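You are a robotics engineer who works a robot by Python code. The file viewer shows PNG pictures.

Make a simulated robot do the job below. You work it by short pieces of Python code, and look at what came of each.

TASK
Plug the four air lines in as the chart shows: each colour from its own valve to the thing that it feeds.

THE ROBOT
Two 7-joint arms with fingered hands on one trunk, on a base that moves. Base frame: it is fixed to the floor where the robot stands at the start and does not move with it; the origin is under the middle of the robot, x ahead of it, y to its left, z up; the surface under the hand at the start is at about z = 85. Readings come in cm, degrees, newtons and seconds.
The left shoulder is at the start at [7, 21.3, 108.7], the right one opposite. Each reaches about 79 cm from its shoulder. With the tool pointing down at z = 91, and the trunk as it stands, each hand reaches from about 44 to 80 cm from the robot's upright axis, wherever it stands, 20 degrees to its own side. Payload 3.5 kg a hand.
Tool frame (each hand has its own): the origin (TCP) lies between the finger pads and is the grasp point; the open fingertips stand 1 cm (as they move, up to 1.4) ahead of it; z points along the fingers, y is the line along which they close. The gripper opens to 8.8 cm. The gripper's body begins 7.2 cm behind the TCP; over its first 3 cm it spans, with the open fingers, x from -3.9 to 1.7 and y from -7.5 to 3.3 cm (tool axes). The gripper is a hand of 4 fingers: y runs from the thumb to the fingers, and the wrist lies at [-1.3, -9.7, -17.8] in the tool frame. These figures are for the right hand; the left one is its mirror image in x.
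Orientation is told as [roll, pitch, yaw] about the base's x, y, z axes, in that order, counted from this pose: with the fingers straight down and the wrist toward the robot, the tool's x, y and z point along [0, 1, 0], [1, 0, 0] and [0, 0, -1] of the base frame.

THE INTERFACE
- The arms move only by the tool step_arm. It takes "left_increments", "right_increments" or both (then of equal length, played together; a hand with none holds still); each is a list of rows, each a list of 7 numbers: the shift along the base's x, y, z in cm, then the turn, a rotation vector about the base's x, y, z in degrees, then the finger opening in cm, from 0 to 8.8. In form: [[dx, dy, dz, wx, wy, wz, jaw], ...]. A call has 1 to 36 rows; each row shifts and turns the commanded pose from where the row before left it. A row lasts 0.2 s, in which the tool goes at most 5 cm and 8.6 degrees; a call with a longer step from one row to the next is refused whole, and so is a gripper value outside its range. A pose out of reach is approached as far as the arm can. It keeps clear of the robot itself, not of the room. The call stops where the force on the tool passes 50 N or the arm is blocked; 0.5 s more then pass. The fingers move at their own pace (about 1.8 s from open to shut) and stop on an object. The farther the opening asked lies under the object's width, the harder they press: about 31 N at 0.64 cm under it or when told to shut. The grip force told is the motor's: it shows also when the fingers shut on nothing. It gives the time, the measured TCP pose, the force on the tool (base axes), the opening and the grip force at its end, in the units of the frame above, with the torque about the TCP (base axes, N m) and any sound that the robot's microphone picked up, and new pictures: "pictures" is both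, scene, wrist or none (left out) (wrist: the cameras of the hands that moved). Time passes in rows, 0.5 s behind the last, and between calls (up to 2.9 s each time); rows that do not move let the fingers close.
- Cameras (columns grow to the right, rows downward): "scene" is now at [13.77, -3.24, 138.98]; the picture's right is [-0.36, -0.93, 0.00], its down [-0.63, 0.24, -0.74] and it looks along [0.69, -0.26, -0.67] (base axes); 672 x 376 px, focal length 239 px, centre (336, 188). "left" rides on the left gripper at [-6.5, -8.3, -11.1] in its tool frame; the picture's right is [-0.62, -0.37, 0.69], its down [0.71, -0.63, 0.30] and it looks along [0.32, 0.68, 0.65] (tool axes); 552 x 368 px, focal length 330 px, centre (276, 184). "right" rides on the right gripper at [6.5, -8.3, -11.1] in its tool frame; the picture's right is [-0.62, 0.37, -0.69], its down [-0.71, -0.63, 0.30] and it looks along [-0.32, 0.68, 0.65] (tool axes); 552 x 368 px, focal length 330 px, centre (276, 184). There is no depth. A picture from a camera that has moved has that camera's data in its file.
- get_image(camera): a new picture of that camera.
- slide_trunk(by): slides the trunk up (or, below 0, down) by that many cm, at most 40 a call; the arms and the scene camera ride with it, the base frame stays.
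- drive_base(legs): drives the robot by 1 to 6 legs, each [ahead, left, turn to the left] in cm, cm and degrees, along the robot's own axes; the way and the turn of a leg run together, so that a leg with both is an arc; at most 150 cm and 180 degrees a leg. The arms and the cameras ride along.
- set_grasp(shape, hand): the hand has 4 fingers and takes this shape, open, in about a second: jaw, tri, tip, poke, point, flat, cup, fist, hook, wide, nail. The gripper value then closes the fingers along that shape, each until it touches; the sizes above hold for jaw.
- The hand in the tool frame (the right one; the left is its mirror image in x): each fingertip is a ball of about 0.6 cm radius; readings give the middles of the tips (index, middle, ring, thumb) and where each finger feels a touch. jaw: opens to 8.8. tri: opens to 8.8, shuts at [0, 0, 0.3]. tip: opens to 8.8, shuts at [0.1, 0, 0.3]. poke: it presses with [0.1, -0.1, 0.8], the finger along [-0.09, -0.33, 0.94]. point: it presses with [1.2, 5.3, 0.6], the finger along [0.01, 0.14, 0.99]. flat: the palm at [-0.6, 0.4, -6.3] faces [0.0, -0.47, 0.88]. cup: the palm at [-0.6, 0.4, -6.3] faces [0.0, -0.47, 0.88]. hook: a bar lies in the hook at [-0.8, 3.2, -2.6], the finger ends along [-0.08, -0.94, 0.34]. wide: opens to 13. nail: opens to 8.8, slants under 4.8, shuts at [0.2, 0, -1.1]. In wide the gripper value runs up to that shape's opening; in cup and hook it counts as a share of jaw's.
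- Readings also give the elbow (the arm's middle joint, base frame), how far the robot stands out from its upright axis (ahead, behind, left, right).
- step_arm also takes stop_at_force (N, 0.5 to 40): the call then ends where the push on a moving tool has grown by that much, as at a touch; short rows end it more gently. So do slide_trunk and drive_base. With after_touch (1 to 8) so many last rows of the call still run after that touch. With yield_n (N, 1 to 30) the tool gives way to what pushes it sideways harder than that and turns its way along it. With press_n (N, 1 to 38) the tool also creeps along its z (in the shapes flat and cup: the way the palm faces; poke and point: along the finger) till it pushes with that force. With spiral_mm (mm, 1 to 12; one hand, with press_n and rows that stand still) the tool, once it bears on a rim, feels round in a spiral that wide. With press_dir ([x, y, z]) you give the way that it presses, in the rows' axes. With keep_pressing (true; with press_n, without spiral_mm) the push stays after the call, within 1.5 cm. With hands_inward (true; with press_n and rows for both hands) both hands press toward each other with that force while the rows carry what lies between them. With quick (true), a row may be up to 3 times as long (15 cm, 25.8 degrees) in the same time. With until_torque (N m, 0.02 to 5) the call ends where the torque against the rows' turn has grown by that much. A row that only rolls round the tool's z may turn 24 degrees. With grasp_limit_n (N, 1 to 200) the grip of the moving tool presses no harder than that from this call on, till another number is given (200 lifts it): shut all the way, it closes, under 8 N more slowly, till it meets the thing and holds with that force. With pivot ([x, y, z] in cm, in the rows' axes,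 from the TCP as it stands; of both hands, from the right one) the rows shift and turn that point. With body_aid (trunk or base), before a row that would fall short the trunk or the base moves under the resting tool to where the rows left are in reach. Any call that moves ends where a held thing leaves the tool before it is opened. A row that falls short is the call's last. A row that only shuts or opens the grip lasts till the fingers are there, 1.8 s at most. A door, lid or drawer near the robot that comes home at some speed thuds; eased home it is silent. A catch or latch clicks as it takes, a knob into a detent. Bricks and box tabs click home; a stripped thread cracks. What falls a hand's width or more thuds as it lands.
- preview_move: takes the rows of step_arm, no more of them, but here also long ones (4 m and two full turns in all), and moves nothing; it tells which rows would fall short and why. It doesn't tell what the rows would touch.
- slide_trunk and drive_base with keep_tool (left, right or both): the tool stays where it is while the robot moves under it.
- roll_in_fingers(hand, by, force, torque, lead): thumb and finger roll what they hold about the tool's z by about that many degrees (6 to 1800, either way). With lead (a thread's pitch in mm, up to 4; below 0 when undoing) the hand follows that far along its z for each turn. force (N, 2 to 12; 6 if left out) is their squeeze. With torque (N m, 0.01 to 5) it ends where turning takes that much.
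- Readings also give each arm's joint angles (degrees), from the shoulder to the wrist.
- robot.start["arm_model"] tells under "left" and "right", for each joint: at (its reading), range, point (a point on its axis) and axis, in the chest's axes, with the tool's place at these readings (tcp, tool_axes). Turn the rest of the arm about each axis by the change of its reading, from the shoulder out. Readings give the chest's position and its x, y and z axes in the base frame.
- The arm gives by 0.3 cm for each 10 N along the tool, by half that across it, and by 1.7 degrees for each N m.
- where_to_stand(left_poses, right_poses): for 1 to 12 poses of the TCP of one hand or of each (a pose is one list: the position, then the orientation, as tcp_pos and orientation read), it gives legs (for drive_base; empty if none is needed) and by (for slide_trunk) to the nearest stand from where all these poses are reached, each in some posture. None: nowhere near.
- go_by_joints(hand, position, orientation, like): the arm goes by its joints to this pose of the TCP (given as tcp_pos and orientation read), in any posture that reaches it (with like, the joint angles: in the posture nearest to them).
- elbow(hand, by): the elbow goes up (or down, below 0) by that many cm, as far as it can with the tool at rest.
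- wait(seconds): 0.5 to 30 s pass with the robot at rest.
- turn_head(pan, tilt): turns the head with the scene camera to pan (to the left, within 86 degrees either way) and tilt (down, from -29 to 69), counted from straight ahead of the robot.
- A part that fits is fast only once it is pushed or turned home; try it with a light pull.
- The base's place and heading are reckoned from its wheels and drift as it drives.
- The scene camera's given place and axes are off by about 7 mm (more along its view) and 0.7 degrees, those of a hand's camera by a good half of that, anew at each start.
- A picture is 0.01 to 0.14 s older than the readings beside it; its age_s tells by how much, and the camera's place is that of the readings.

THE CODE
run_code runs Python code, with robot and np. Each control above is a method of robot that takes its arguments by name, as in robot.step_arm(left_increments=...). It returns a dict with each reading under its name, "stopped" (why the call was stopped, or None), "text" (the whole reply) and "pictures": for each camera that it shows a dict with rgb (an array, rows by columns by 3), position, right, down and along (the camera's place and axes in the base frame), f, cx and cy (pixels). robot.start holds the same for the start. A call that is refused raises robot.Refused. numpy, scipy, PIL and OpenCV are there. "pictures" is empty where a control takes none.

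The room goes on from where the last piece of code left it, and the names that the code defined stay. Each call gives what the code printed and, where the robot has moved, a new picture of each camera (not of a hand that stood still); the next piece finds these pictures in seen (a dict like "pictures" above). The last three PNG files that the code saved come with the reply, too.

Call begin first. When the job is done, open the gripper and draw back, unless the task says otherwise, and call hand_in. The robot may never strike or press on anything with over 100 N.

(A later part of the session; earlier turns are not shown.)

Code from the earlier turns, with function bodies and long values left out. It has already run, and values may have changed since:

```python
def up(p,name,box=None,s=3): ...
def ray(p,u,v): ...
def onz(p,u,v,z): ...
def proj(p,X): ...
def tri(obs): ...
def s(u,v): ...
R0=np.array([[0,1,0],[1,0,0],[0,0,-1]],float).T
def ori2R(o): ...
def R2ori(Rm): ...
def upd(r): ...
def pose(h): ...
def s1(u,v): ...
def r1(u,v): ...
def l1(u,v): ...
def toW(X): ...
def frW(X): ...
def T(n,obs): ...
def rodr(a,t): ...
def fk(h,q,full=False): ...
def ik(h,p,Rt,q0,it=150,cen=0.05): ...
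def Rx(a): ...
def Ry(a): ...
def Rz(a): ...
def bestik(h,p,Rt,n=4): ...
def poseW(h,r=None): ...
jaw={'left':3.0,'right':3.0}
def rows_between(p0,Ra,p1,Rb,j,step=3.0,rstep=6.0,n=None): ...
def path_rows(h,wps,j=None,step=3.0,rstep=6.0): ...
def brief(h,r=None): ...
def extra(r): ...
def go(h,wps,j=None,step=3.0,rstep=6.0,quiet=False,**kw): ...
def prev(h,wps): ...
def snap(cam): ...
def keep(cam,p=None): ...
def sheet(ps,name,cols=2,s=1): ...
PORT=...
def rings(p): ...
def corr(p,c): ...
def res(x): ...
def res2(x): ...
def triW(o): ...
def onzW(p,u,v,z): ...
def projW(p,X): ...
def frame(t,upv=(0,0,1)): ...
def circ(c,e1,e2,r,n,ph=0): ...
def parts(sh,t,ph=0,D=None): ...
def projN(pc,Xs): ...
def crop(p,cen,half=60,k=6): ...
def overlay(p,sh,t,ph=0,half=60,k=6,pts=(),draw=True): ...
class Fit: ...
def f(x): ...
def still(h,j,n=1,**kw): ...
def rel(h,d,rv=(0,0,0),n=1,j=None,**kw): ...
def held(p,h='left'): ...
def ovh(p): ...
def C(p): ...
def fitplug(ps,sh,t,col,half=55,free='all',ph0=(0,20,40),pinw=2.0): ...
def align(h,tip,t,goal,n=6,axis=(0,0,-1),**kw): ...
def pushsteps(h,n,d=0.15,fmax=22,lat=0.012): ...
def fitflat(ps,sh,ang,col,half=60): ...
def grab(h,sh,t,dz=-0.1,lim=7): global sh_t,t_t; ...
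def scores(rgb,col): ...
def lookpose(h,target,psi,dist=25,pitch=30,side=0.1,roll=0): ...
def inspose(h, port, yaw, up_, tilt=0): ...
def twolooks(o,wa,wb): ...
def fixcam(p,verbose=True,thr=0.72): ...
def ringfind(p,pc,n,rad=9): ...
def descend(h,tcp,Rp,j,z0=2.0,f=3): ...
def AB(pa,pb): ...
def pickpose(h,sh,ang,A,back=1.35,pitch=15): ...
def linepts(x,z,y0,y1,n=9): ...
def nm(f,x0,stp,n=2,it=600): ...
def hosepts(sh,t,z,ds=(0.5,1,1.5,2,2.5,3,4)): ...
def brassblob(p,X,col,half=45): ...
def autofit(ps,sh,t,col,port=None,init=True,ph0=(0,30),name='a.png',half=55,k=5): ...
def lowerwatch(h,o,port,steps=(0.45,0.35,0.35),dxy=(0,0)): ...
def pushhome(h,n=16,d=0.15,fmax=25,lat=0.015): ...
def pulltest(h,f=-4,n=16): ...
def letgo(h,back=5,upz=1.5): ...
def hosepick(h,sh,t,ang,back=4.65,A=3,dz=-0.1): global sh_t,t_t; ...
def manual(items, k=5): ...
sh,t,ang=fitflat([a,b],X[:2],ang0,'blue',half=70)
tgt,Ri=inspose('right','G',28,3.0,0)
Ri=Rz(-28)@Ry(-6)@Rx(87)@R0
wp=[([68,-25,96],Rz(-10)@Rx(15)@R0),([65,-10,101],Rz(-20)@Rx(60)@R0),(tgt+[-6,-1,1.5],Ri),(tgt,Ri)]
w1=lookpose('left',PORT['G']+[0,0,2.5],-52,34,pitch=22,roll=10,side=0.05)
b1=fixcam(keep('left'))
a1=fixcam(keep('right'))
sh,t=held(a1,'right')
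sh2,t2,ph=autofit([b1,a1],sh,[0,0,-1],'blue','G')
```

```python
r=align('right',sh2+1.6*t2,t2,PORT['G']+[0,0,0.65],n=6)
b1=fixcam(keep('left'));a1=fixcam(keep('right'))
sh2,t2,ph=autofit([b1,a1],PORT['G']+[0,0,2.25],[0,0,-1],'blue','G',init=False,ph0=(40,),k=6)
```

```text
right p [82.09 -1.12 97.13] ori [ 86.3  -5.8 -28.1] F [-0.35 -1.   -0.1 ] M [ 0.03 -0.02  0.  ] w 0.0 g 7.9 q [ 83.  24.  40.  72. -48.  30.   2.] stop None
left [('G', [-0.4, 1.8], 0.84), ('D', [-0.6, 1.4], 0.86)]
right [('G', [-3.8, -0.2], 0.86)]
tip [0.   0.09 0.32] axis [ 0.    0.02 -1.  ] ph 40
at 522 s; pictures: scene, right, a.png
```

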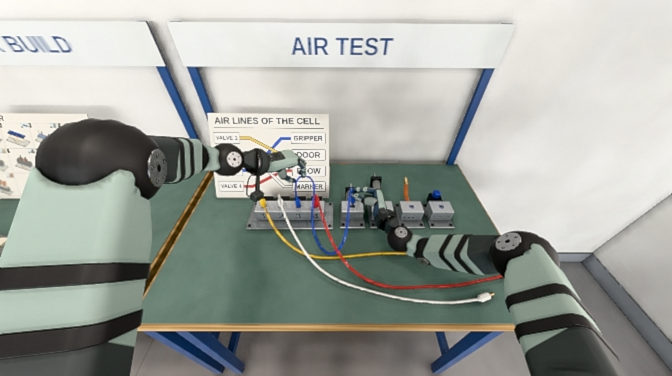

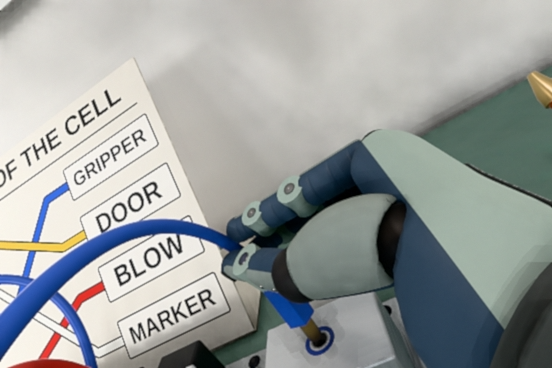

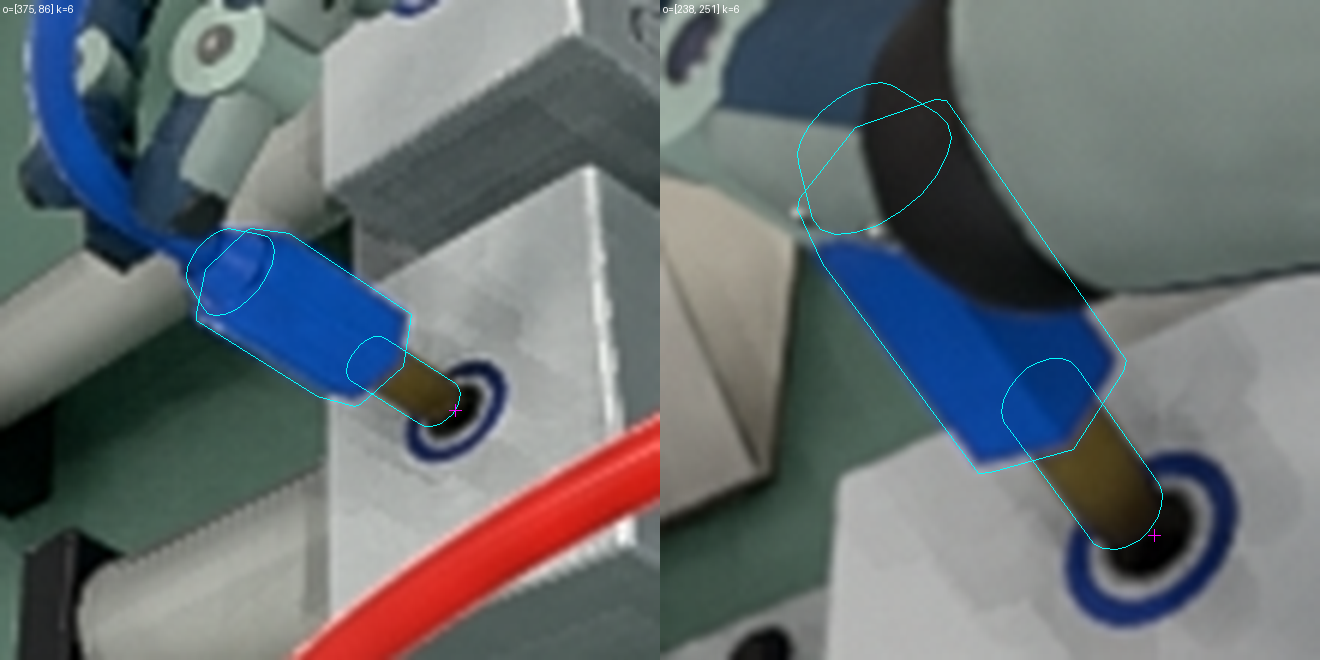

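```python
rel('right',[0,-0.08,0],n=1)
b1,a1=lowerwatch('right','left','G',steps=(0.25,0.3,0.3,0.3))
```

```text
right p [82.09 -1.16 97.05] ori [ 86.3  -5.8 -28.1] F [ 0.02 -0.32 -0.5 ] M [ 0.02 -0.01  0.01] w 0.0 g 8.3 q [ 83.  24.  40.  72. -48.  30.   2.] stop None
[82.15 -1.2  96.79] [ 0.07 -0.25 -0.23] 
[81.93 -1.16 96.73] [ 0.07  0.2  -0.21] 
[81.96 -1.13 96.25] [-0.04 -0.07  0.58] 
[81.88 -1.06 96.19] [-0.16  0.1   2.44] 
left [('G', [-0.2, 2.0], 0.73)]
right []
at 527 s; pictures: scene, right, a.png
```

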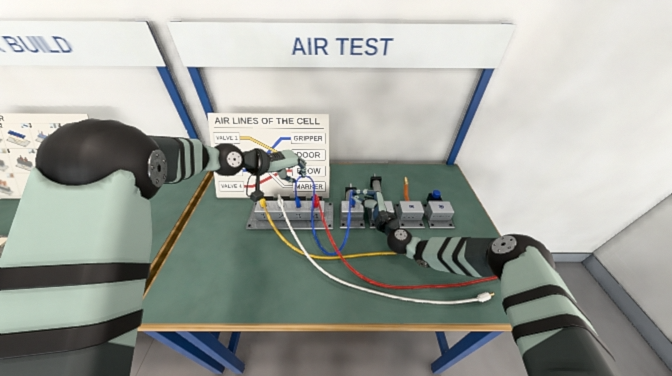

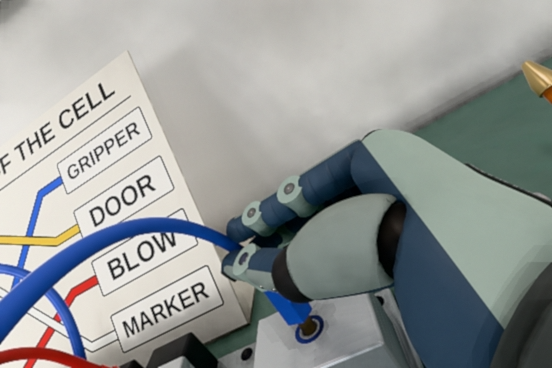

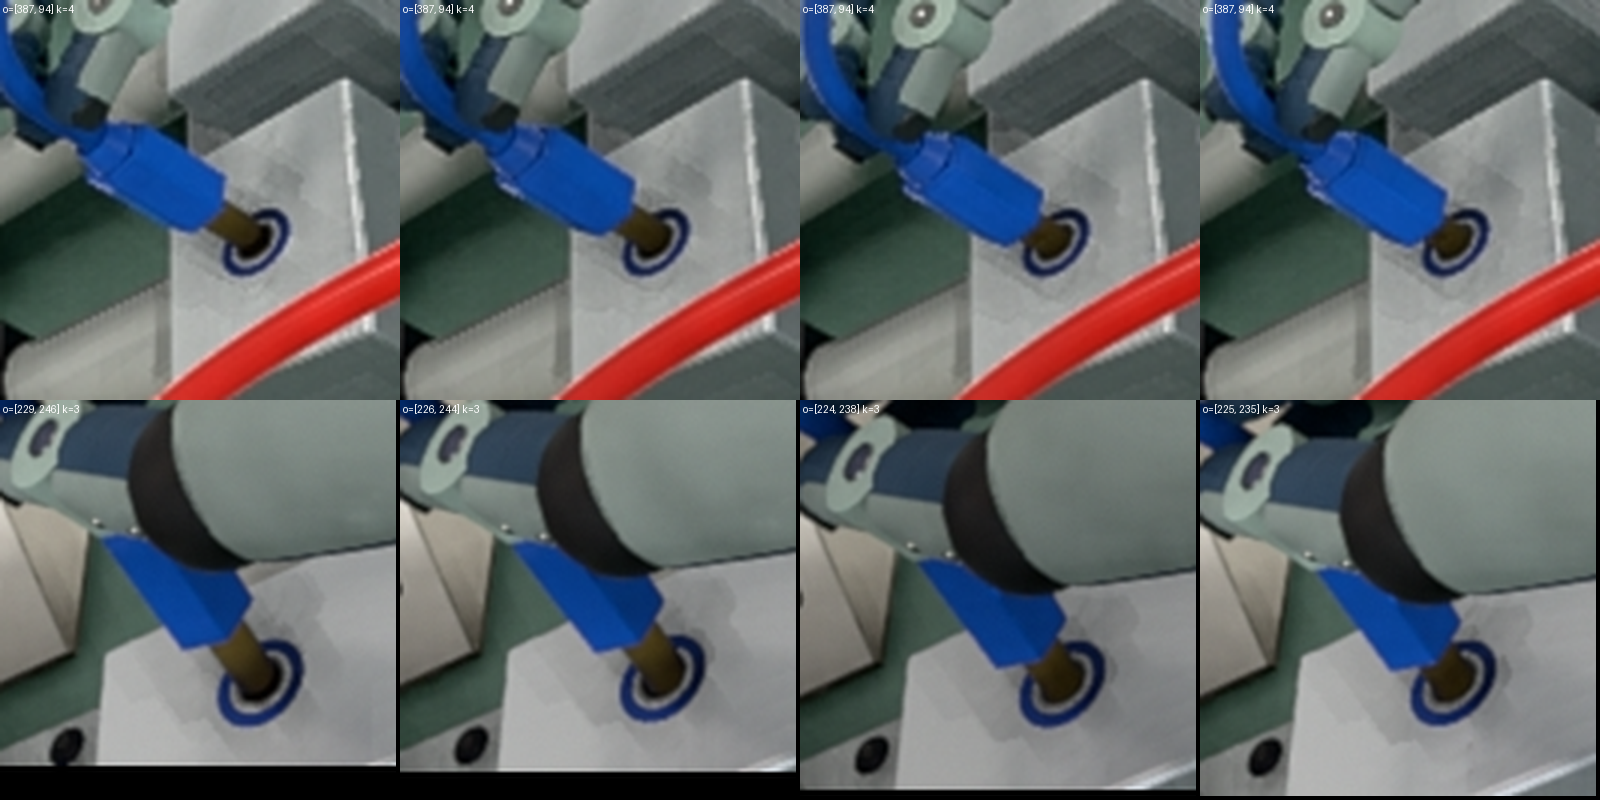

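```python
def finish(h,o,port,ph):
    r=still(h,0,3,grasp_limit_n=18)
    r=pushsteps(h,4,d=0.15,fmax=7,lat=0.02)
    r=still(h,0,3,grasp_limit_n=30)
    ok=pushhome(h,18);print(ok)
    b1=fixcam(keep(o));a1=keep(h)
    sheet([overlay(p,PORT[port],[0,0,-1],ph,half=55,k=6,pts=[PORT[port]]) for p in (b1,a1)],'a.png',2)
    return ok
ok=finish('right','left','G',40)
```

```text
right p [81.86 -1.04 96.2 ] ori [ 86.3  -5.8 -28.1] F [-0.53  1.3   3.6 ] M [-0.04 -0.01  0.04] w 0.0 g 18.5 q [ 82.  23.  40.  70. -49.  30.   2.] stop None
   > left_mean force: [-0.02, -0.09, 0.27]
   > right_mean force: [0.04, 0.21, 2.95]
0 [81.96 -1.18 96.06] [-0.06 -0.39  3.41] 0.0 18.3 [] 
1 [81.96 -1.2  96.04] [-0.36 -0.65  4.3 ] 0.0 17.1 [] 
2 [81.89 -1.22 95.78] [-0.24 -0.17  2.78] 0.0 18.0 [] 
3 [81.88 -1.21 95.74] [-0.13 -0.38  4.  ] 0.0 17.9 [] 
right p [81.93 -1.2  95.52] ori [ 86.4  -5.6 -28.1] F [1.13 0.14 3.7 ] M [ 0.09 -0.07  0.  ] w 0.0 g 30.2 q [ 81.  23.  40.  69. -50.  30.   2.] stop None
   > left_mean force: [-0.17, 0.28, -0.46]
   > right_mean force: [-0.1, -0.19, 3.83]
0 [81.88 -1.17 95.55] [0.03 0.03 4.68] 29.9 [] 
1 [82.09 -1.18 95.53] [ 0.08 -0.31  5.59] 29.8 [] 
2 [82.02 -1.09 95.28] [ 0.22 -0.4   7.27] 30.0 [] 
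3 [82.04 -1.18 95.3 ] [-0.25 -0.07  7.91] 30.1 [] 
4 [82.11 -1.3  95.23] [ 0.17 -0.44  9.27] 30.8 [] 
5 [81.99 -1.28 95.04] [-0.05  0.44 10.18] 30.1 [] 
6 [82.15 -1.2  95.17] [ 0.05  0.24 11.28] 29.7 [] 
7 [82.09 -1.25 95.06] [ 0.47  0.15 11.92] 30.3 [] 
8 [82.13 -1.09 94.59] [-0.08 -0.12 11.86] 30.1 ['heard: snap'] 
9 [82.09 -1.12 94.58] [-0.56  0.57 11.38] 29.9 [] 
True
left []
at 539 s; pictures: scene, right, a.png
```

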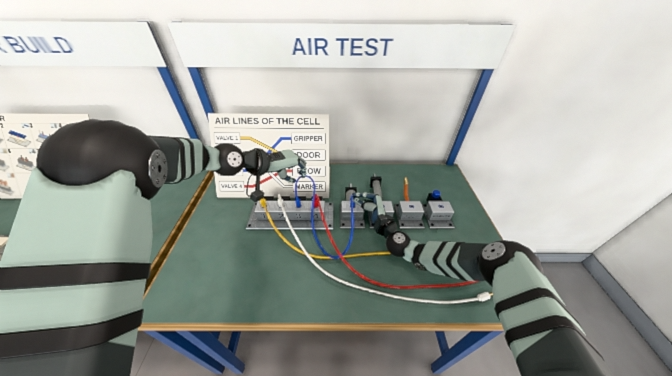

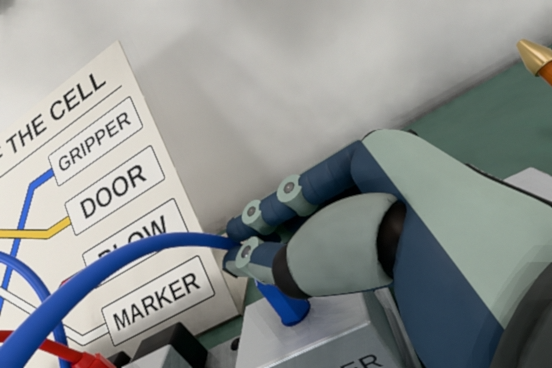

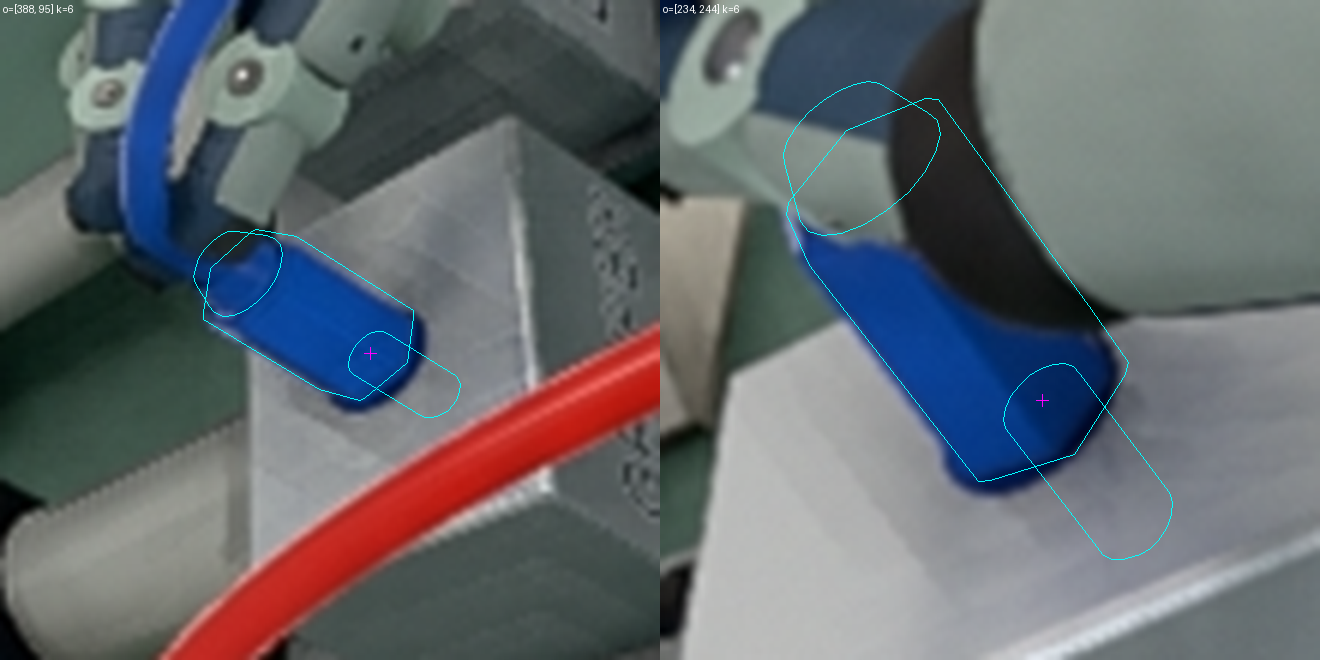

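```python
r=pulltest('right',f=-4,n=10)
letgo('right',upz=2.5)
b1=fixcam(keep('left'))
go('right',[([75,-14,103],Rz(-20)@Rx(60)@R0),([67,-32,100],Rx(15)@R0),([66,-37,95],R0)],j=2.0)
a=keep('right')
sheet([overlay(b1,PORT['G'],[0,0,-1],40,half=60,k=3),a],'a.png',2,1.3)
```

```text
0 [82.22 -1.19 94.68] [-0.46  0.36  9.01] [] 
1 [82.22 -1.28 94.94] [0.3  0.66 5.04] [] 
2 [82.18 -1.19 95.11] [0.34 0.38 3.43] [] 
3 [82.15 -1.22 95.07] [0.63 0.1  2.35] [] 
4 [82.18 -1.19 95.24] [ 0.38 -0.19 -0.74] [] 
5 [82.11 -1.32 95.29] [ 0.77  0.26 -3.79] [] 
6 [82.01 -1.29 95.35] [-0.    0.09 -5.65] [] 
right p [79.73 -5.58 98.17] ori [ 86.3  -5.6 -28.3] F [0.46 0.19 0.9 ] M [-0.02 -0.02 -0.02] w 2.42 g 0.1 q [ 88.  31.  36.  81. -53.  29.  -1.] stop None
left [('D', [-1.2, 0.4], 0.9)]
right p [ 66.03 -37.29  94.67] ori [-0.1  0.5  0.2] F [0.15 0.17 0.  ] M [-0.04 -0.02  0.  ] w 1.97 g 0.1 q [142.  39. -14. 101.  -4.  -1. -41.] stop None
at 552 s; pictures: scene, right, a.png
```

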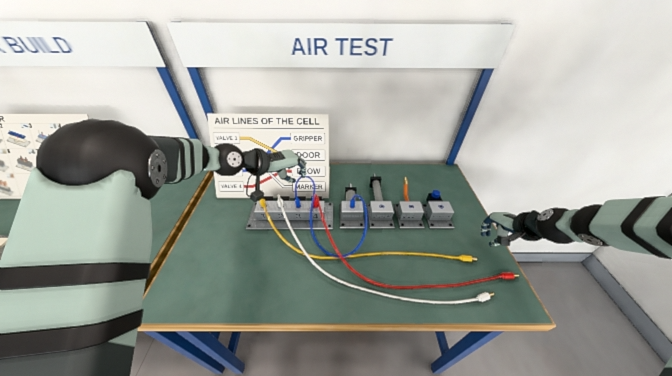

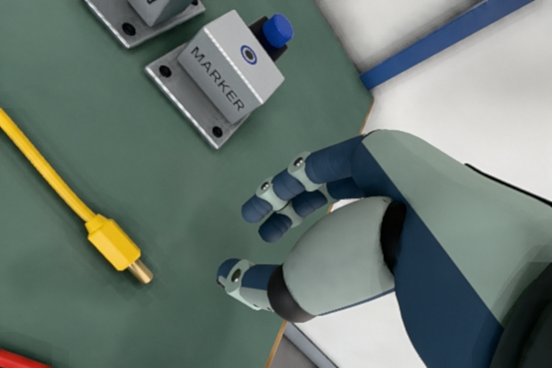

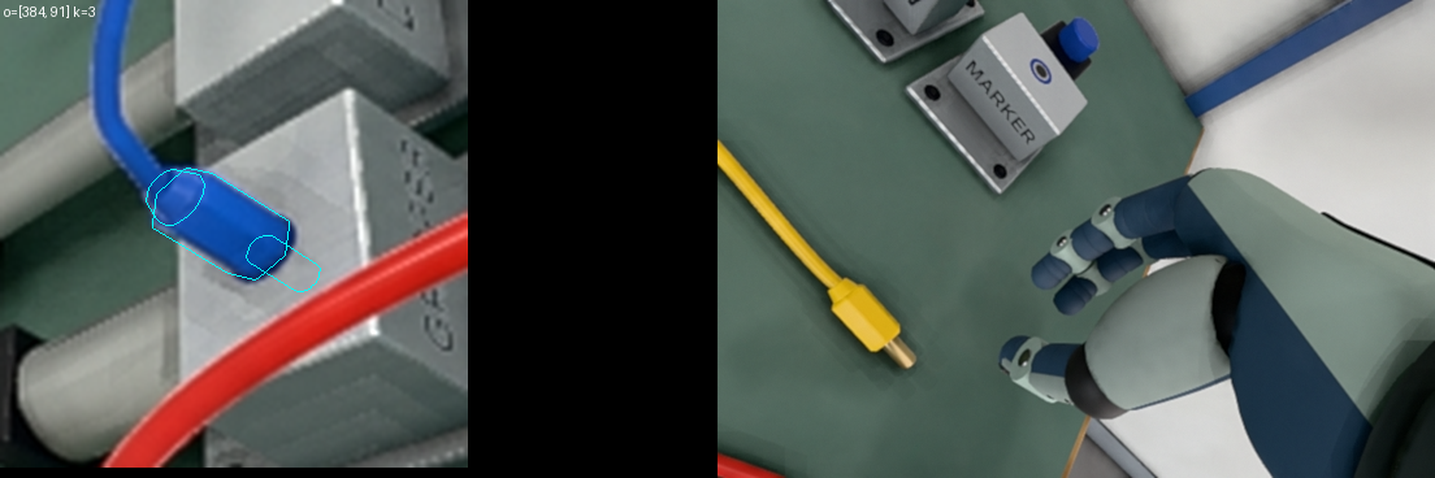

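```python
X=onzW(a,131,263,85.75);Y=onzW(a,94,221,85.75);print(X,Y)
ang0=np.degrees(np.arctan2(*(X-Y)[1::-1]))
go('right',[([X[0]+1,X[1]+3,91],Rz(ang0+90)@Rx(-3)@R0)])
b=keep('right')
sh,t,ang=fitflat([a,b],X[:2],ang0,'yellow',half=70)
sheet([overlay(p,sh,t,half=120,k=3,pts=hosepts(sh,t,85.75)) for p in (a,b)],'a.png')
```

```text
[ 64.87 -35.42  85.75] [ 65.31 -32.18  85.75]
right p [ 65.65 -32.27  91.21] ori [-3.  -0.5 -7.6] F [ 0.71 -0.14  0.2 ] M [-0.01 -0.    0.  ] w 1.97 g 0.1 q [135.  32.  -6. 109.   5.  16. -27.] stop None
fit [ 64.98 -35.24  85.75] -96.61369678181745
at 553 s; pictures: scene, right, a.png
```

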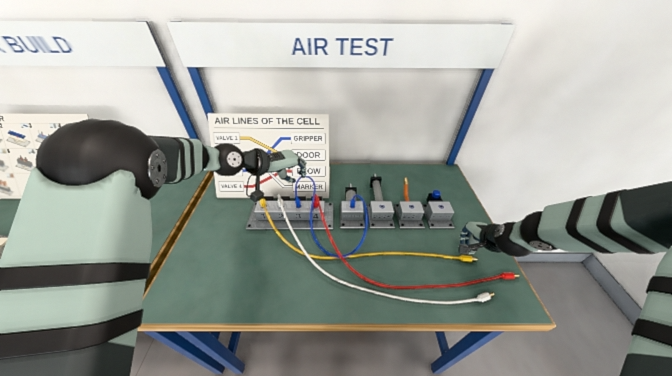

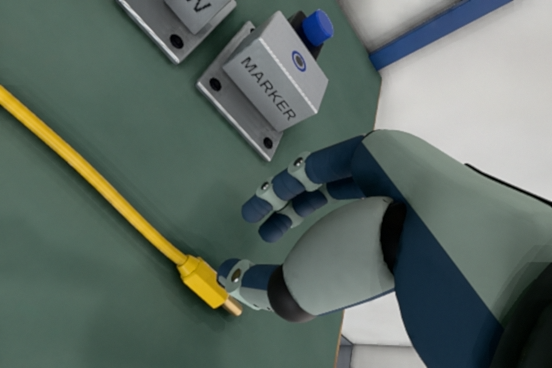

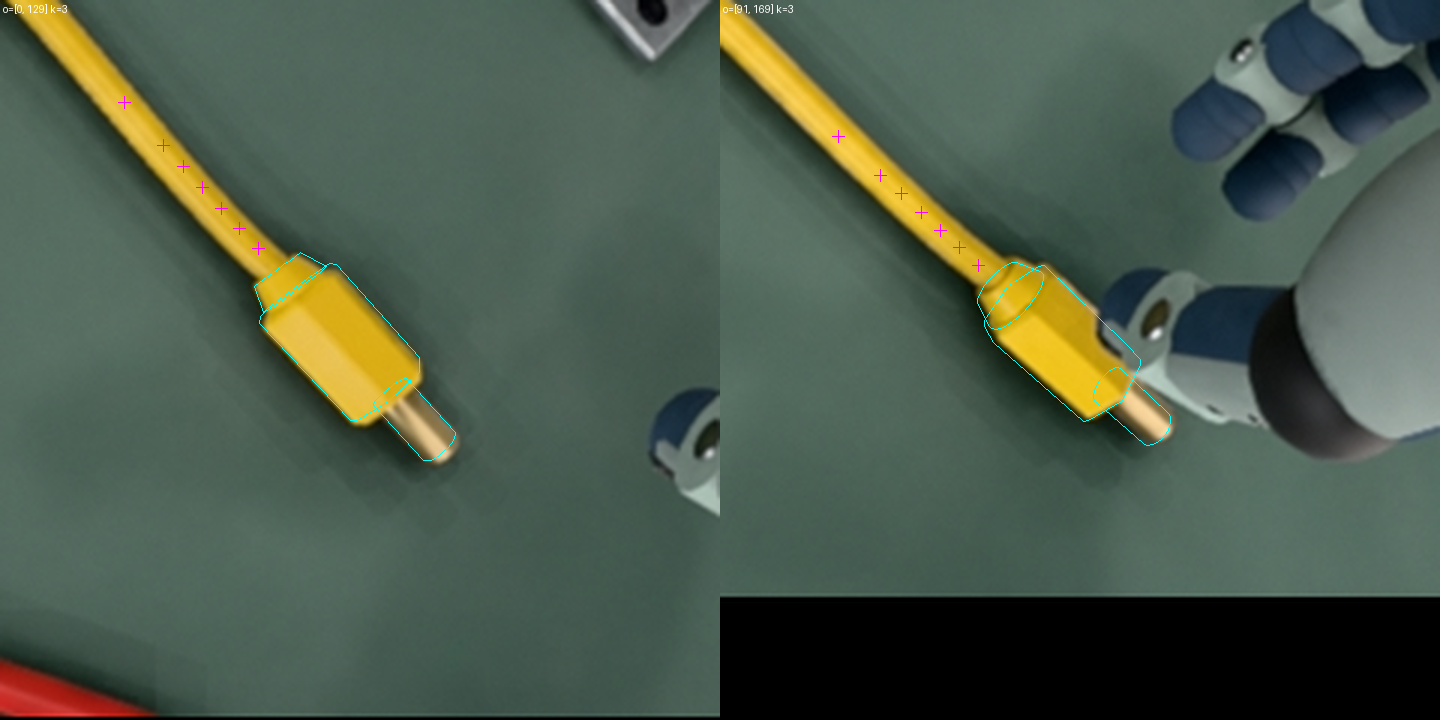

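```python
hosepick('right',sh,t,ang,back=4.85,dz=-0.15)
```

```text
right p [ 65.85 -30.14  86.07] ori [-2.9 -0.2 -6. ] F [ 0.44  0.5  -0.7 ] M [0.02 0.02 0.  ] w 2.01 g 0.1 q [124.  31.  -2. 106.   2.  22. -27.] stop stopped in row 13 (right hand): the force on the tool changed by as much as was asked; the commanded pose now lies on the row's line, as far along as the tool got
   > stopped in row 13 (right hand): the force on the tool changed by as much as was asked; the commanded pose now lies on the row's line, as far along as the tool got
[array([ 67.54, -29.61,  85.8 ]), array([ 64.15, -29.95,  85.93])]
right p [ 65.85 -30.14  86.05] ori [-2.9 -0.3 -6. ] F [-0.6   0.41  4.2 ] M [-0.01  0.07  0.  ] w 2.06 g 0.2 q [124.  31.  -2. 106.   2.  22. -27.] stop None
   > right_touch: [[1.02, 1.63, 0.99], -, -, [0.31, -2.04, 1.01]]
right p [ 65.77 -30.08  86.24] ori [-2.8 -0.1 -6. ] F [-2.68  0.21  8.6 ] M [ 0.02  0.2  -0.01] w 0.0 g 4.6 q [124.  31.  -2. 106.   2.  21. -27.] stop None
   > left_mean force: [0.11, -0.15, 0.12]
   > right_mean force: [-1.79, 1.68, 6.44]
   > right_touch: [-, [-1.01, 0.16, 1.14], -, [0.18, -1.76, 1.24]]
[[0.74, 0.19, 0.33], [-0.69, 0.11, 0.54], [-2.15, -0.56, -4.75], [0.03, -1.33, 0.47]]
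[-5.18 -0.3   0.74] [-1.   -0.01  0.05]
right p [ 65.7  -29.99  89.93] ori [-2.9 -0.2 -6. ] F [ 0.43 -0.26  0.1 ] M [-0.    0.01  0.01] w 0.0 g 8.0 q [132.  30.  -3. 110.   5.  19. -26.] stop None
[[0.55, -0.52, 0.05], [-0.9, 0.36, 0.51], [-2.1, -0.26, -5.56], [-0.1, -0.92, 0.44]]
at 562 s; pictures: scene, right, a.png
```

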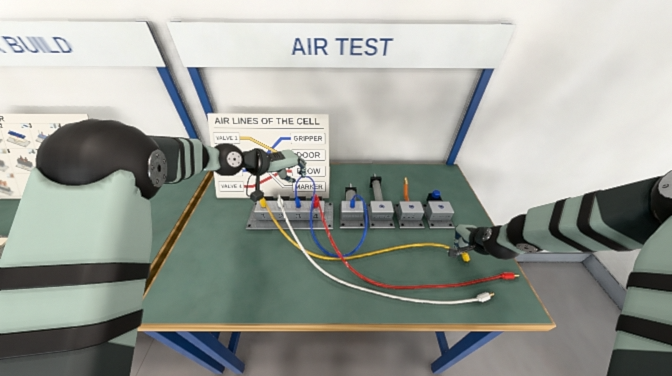

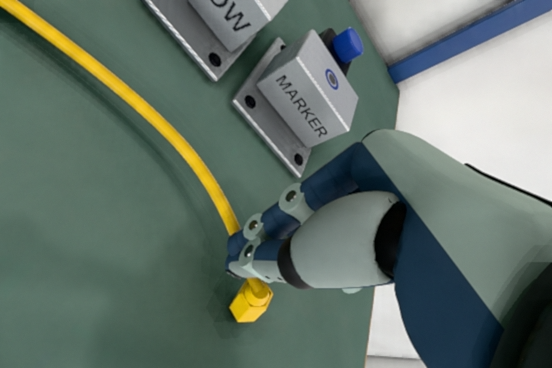

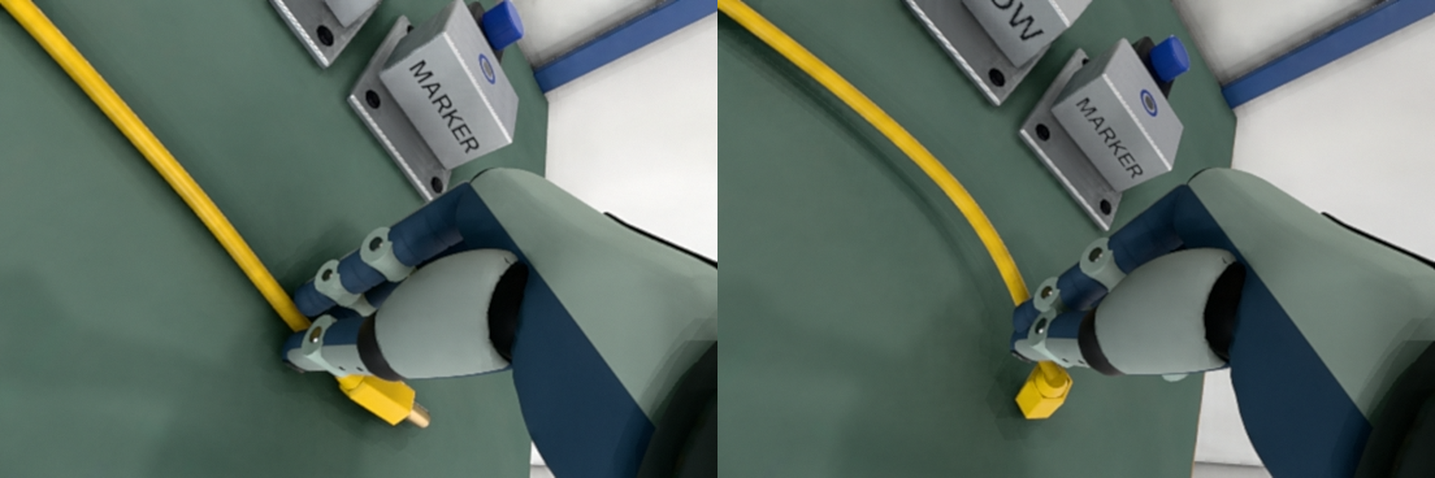

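```python
r=rel('right',[0,-1.0,-2.0],n=5)
r=rel('right',[0,0,-1.6],n=8,stop_at_force=2)
for j in (0.8,2.0): upd(robot.step_arm(right_increments=[[0,0,0,0,0,0,j]]))
jaw['right']=2.0
rel('right',[0,0,5],n=4)
b=keep('right')
go('right',[([66,-37,95],R0)],quiet=True)
a=keep('right')
sheet([a,b],'a.png',2,1.3)
```

```text
right p [ 65.74 -30.89  87.88] ori [-2.9 -0.2 -5.9] F [ 0.3   0.34 -0.4 ] M [0.01 0.01 0.02] w 0.0 g 8.3 q [128.  31.  -3. 107.   2.  20. -27.] stop None
right p [ 65.89 -31.1   86.4 ] ori [-2.9 -0.3 -5.9] F [0.31 1.1  1.5 ] M [ 0.02 -0.02  0.01] w 0.0 g 8.4 q [125.  32.  -3. 106.   1.  21. -28.] stop None
right p [ 65.84 -31.15  91.37] ori [-2.9 -0.3 -6. ] F [ 0.61  0.36 -0.9 ] M [0.01 0.01 0.  ] w 2.06 g 0.0 q [135.  30.  -5. 110.   4.  16. -27.] stop None
at 570 s; pictures: scene, right, a.png
```

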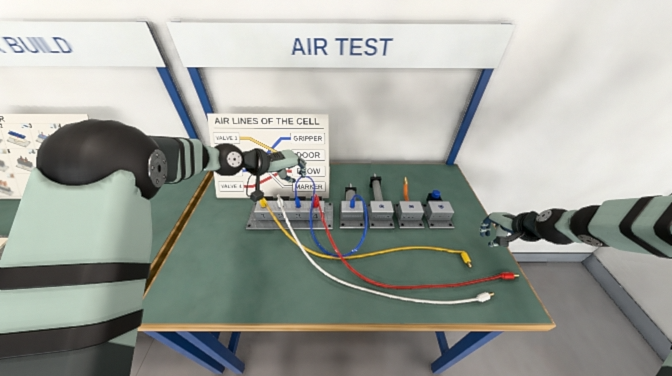

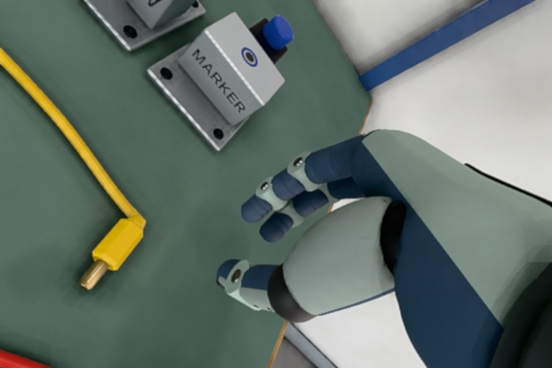

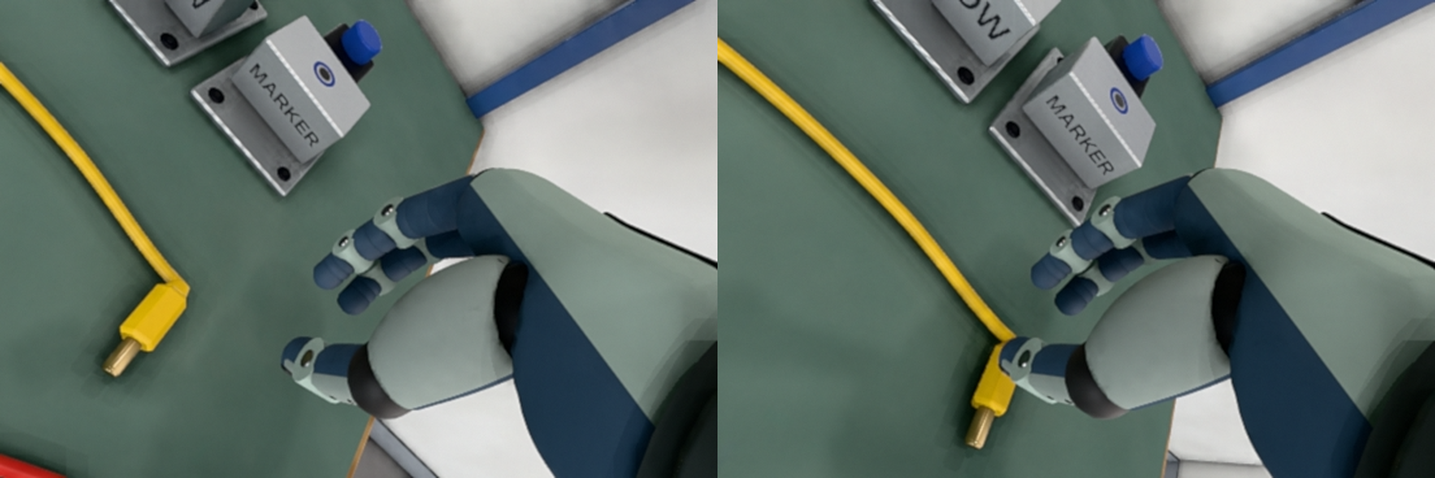

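```python
J=onzW(a,141,222,85.75);K=onzW(a,110,188,85.75);print(J,K)
d=(J-K);d/=np.linalg.norm(d);ang=np.degrees(np.arctan2(d[1],d[0]));print(ang)
pts=[J-d*s_ for s_ in (0,0.7,1.4,2.1,3,4)]
sheet([overlay(p,J,d,half=70,k=5,pts=pts,draw=False) for p in (a,b)],'a.png')
```

```text
[ 67.26 -34.05  85.75] [ 67.54 -31.21  85.75]
-95.5033541839353
at 570 s; pictures: a.png
```

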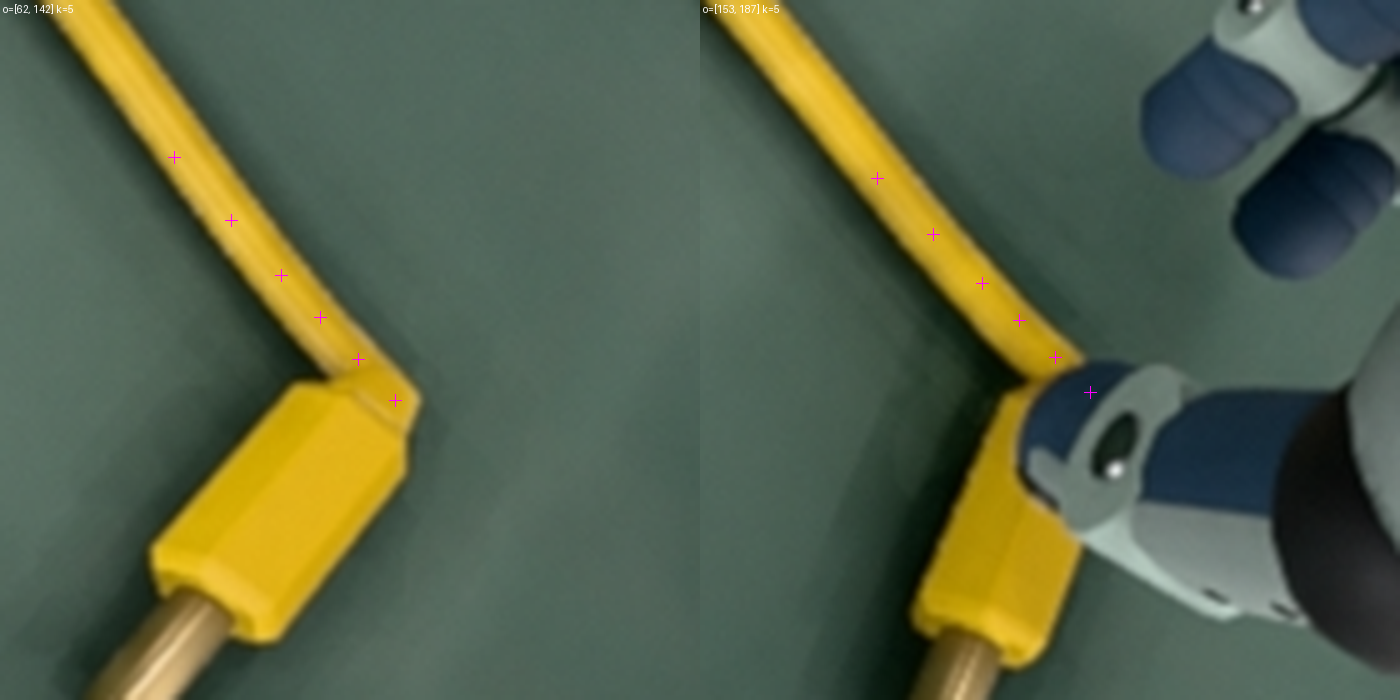

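```python
def hosepick2(h,G_,ang,A=3,dz=-0.05,lift=4):
    t=np.array([np.cos(np.radians(ang)),np.sin(np.radians(ang)),0])
    tcp,Rp=pickpose(h,G_,ang,A,back=0,pitch=0);tcp[2]=86.1
    go(h,[(tcp+[0,0,3.5],Rp)],j=2.0,quiet=True)
    go(h,[(tcp+[0,0,1.6],Rp)],quiet=True)
    p,_=poseW(h);print('off',p-tcp)
    r=go(h,[(tcp+[0,0,-0.7],Rp)],step=0.2,stop_at_force=3)
    p,_=poseW(h);e=tcp-p
    rel(h,[0.6*e[0],0.6*e[1],dz])
    r=still(h,0,4,grasp_limit_n=8);print(r[h+'_fingertips'])
    a0=keep(h)
    r=rel(h,np.array([0,0,lift])-0.3*t,n=6);print(r[h+'_fingertips'])
    a1=keep(h)
    sheet([a0,a1],'a.png',2,1.3)
hosepick2('right',J+[0.03,0.1,0]-d*1.75,ang,lift=6)
```

```text
off [ 0.07 -0.12  1.72]
right p [ 67.76 -32.03  85.99] ori [-2.9  0.2 -5.3] F [-0.33 -0.24  1.3 ] M [ 0.01  0.   -0.03] w 2.05 g 0.0 q [122.  32.  -2.  99.   0.  16. -29.] stop stopped in row 12 (right hand): the force on the tool changed by as much as was asked; the commanded pose now lies on the row's line, as far along as the tool got
   > right_touch: [[1.13, 1.63, 0.98], -, -, -]
   > stopped in row 12 (right hand): the force on the tool changed by as much as was asked; the commanded pose now lies on the row's line, as far along as the tool got
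right p [ 67.72 -32.2   85.96] ori [-3.1  0.  -5.3] F [0.35 0.47 2.4 ] M [ 0.01 -0.04  0.  ] w 2.12 g 0.0 q [122.  32.  -2. 100.   0.  17. -29.] stop None
   > right_touch: [[1.08, 1.73, 1.01], -, -, -]
right p [ 67.59 -32.26  86.14] ori [-3.3 -0.1 -5.3] F [ 2.16 -1.6   5.2 ] M [ 0.06 -0.03 -0.06] w 0.02 g 2.7 q [123.  32.  -2. 100.   1.  17. -29.] stop None
   > left_mean force: [0.05, 0.01, 0.02]
   > right_mean force: [1.23, -0.45, 2.91]
[[0.78, 0.52, 0.54], [-0.68, 0.46, 0.55], [-2.17, -0.53, -4.72], [0.1, -0.78, 0.38]]
right p [ 67.66 -31.94  91.96] ori [-3.3  0.1 -5.3] F [-0.45  0.57  1.2 ] M [ 0.03 -0.02 -0.03] w 0.02 g 8.3 q [134.  30.  -5. 105.   4.  12. -28.] stop None
[[1.01, 0.37, 0.38], [-0.46, 0.49, 0.51], [-2.08, -0.36, -5.53], [0.26, -0.75, 0.37]]
at 580 s; pictures: scene, right, a.png
```

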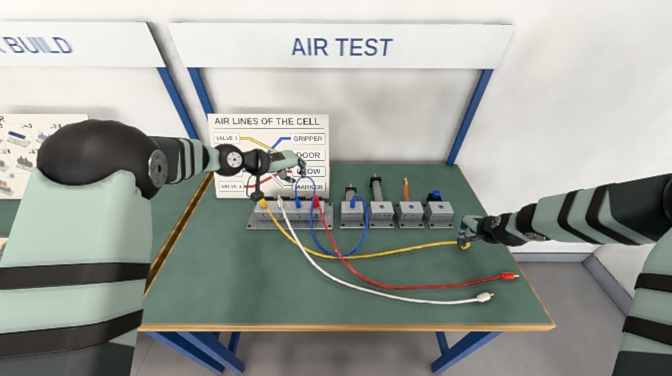

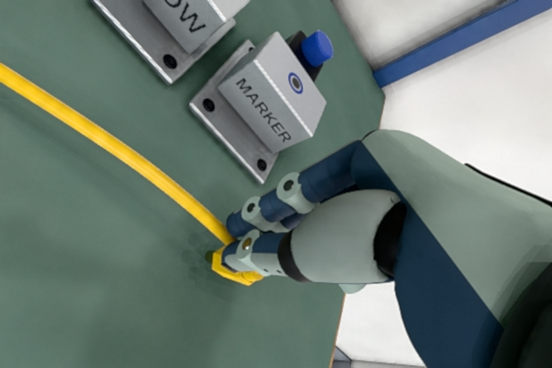

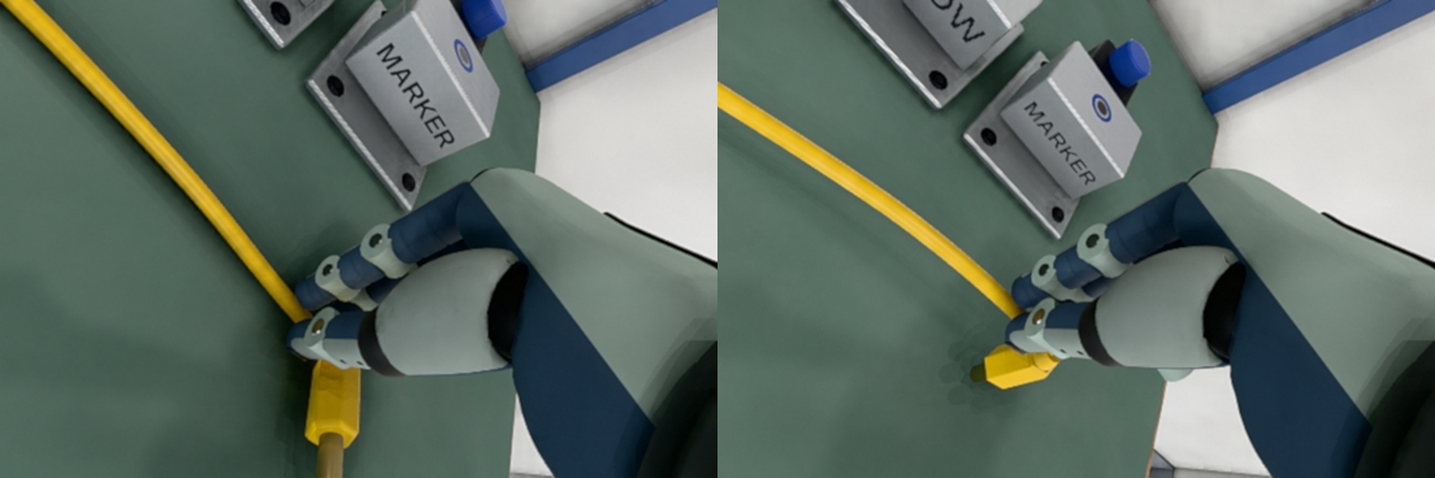

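```python
def carryR(port,mid,yaw=28,psi=-52,dist=32):
    Ri=Rz(-yaw)@Ry(-6)@Rx(87)@R0
    tgt=PORT[port]+[0,-0.45,9.3]
    wp=mid+[(tgt+[-6,-1,1.5],Ri),(tgt,Ri)]
    prev('right',wp)
    r=go('right',wp,step=1.5,rstep=4)
    w1=lookpose('left',PORT[port]+[0,0,2.5],psi,dist,pitch=22,roll=10,side=0.05);print(w1[0])
    prev('left',[w1])
    go('left',[w1],quiet=True,step=1.5)
    upd(robot.wait(seconds=1.5))
    return fixcam(keep('left')),fixcam(keep('right'))
b1,a1=carryR('D',[([68,-27,97],Rz(-10)@Rx(15)@R0),([69,-17,101],Rz(-20)@Rx(60)@R0)])
sh2,t2,ph=autofit([b1,a1],PORT['D']+[0,0,4.4],[0,0,-1],'yellow','D')
```

```text
every row is in reach
right fingertips at the last pose, as now bent (base frame): [[72.4, -41.1, 100.3], [72.6, -41.2, 98.9], [67.4, -44.5, 97.5], [71.6, -40.2, 99.4]]
right p [ 82.23 -10.97  99.2 ] ori [ 86.9  -6.1 -28.2] F [ 0.39  0.91 -0.5 ] M [-0.04 -0.04  0.  ] w 0.02 g 8.4 q [ 87.  35.  37.  73. -52.  20.   5.] stop None
[ 79.2    4.47 105.18]
every row is in reach
left fingertips at the last pose, as now bent (base frame): [[74.7, -27.2, 105.3], [76.1, -26.9, 105.5], [76.1, -23.1, 109.6], [75.0, -24.5, 104.4]]
left [('B', [0.2, 0.2], 0.91)]
right []
Traceback (most recent call last):
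  File "code104", line 14, in <module>
    sh2,t2,ph=autofit([b1,a1],PORT['D']+[0,0,4.4],[0,0,-1],'yellow','D')
              ~~~~~~~^^^^^^^^^^^^^^^^^^^^^^^^^^^^^^^^^^^^^^^^^^^^^^^^^^^
  File "code70", line 14, in autofit
    X,e=triW([(p,*brassblob(p,np.array(sh)+t*0.9,col)) for p in ps]);sh=X-0.9*t
                  ~~~~~~~~~^^^^^^^^^^^^^^^^^^^^^^^^^^
  File "code70", line 10, in brassblob
    return best[1]
           ~~~~^^^
TypeError: 'NoneType' object is not subscriptable
at 596 s; pictures: scene, right, left
```

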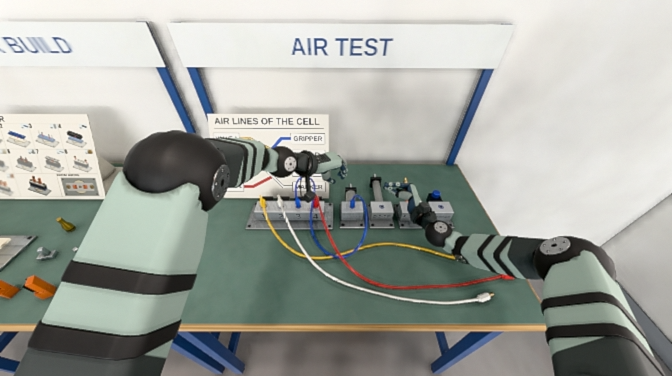

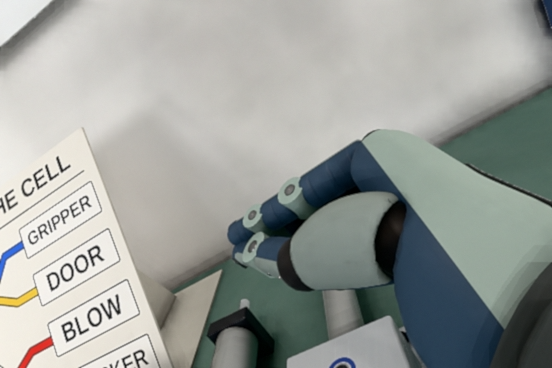

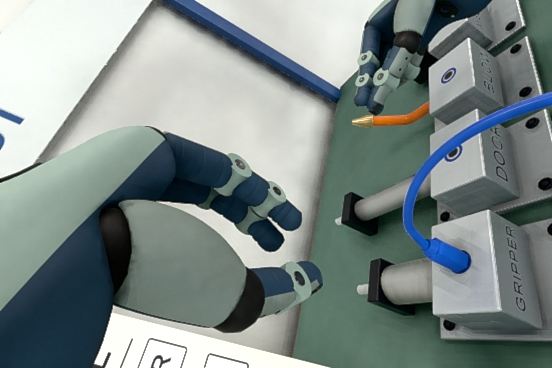

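```python
go('right',[([76,-20,103],Rz(-20)@Rx(60)@R0),([67,-32,101],Rx(15)@R0),([66,-36,97],R0)],j=2.0)
a=keep('right')
up(snap('scene'),'a.png',(230,170,560,330),4)
```

```text
right p [ 65.58 -35.93  97.12] ori [0.3 0.5 0. ] F [-0.34  0.3  -0.1 ] M [-0.04  0.02  0.02] w 1.96 g 0.0 q [147.  36. -15. 105.  -3.  -1. -38.] stop None
at 602 s; pictures: scene, right, a.png
```

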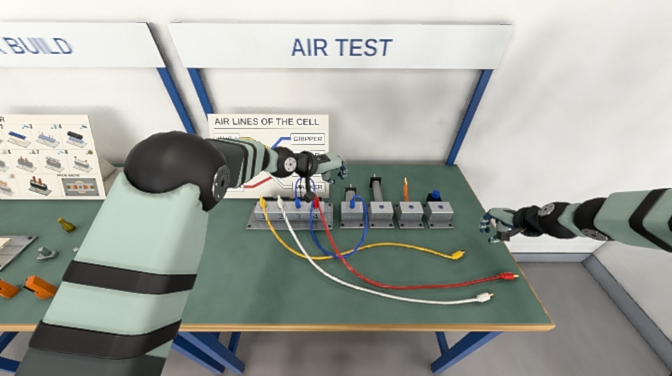

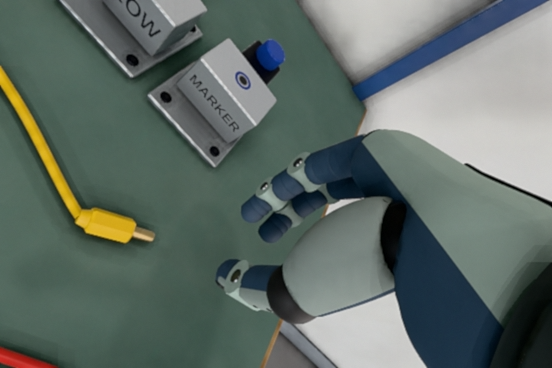

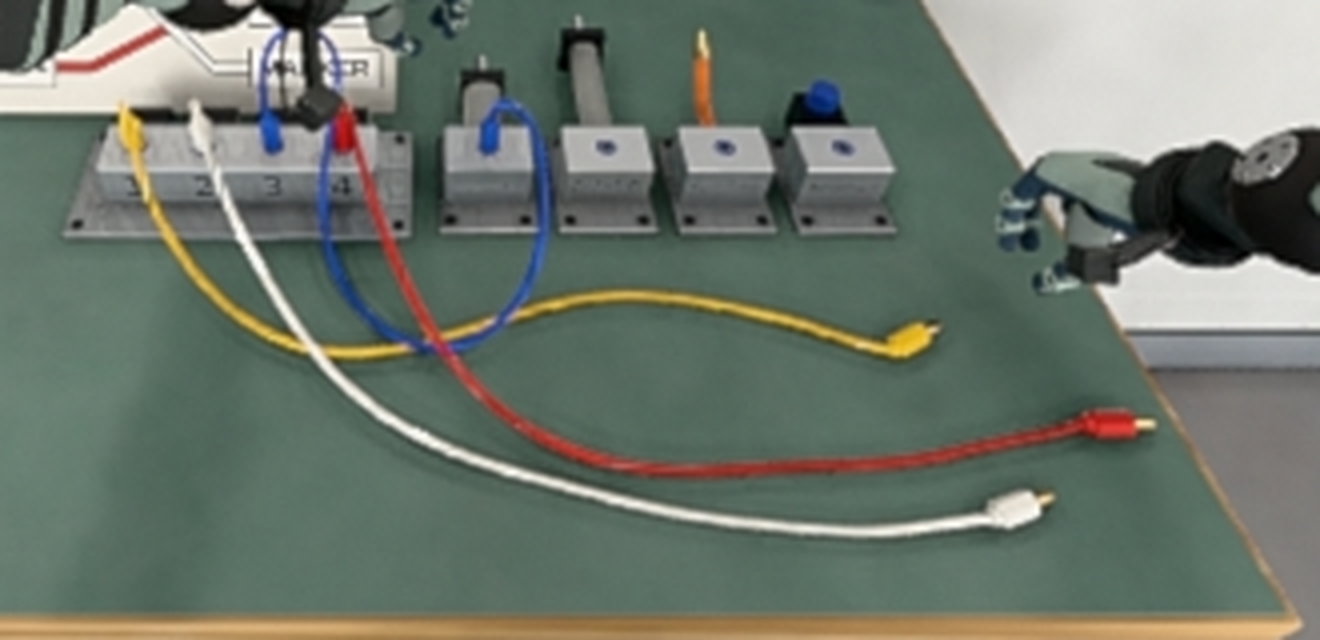

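```python
J=onzW(a,81,217,85.75);K=onzW(a,58,178,85.6);print(J,K)
d=(J-K);d[2]=0;d/=np.linalg.norm(d);ang=np.degrees(np.arctan2(d[1],d[0]));print(ang)
go('right',[(J*[1,1,0]+[0,0,91.5]+d*1.0,Rz(ang+90)@R0)],quiet=True)
b=keep('right')
pts=[J-d*s_-[0,0,0.06*s_] for s_ in (0,0.7,1.4,2.1,3,4)]
sheet([overlay(p,J,d,half=70,k=5,pts=pts,draw=False) for p in (a,b)],'a.png')
```

```text
[ 65.48 -30.17  85.75] [ 66.46 -27.49  85.6 ]
-110.00733543631625
at 604 s; pictures: scene, right, a.png
```

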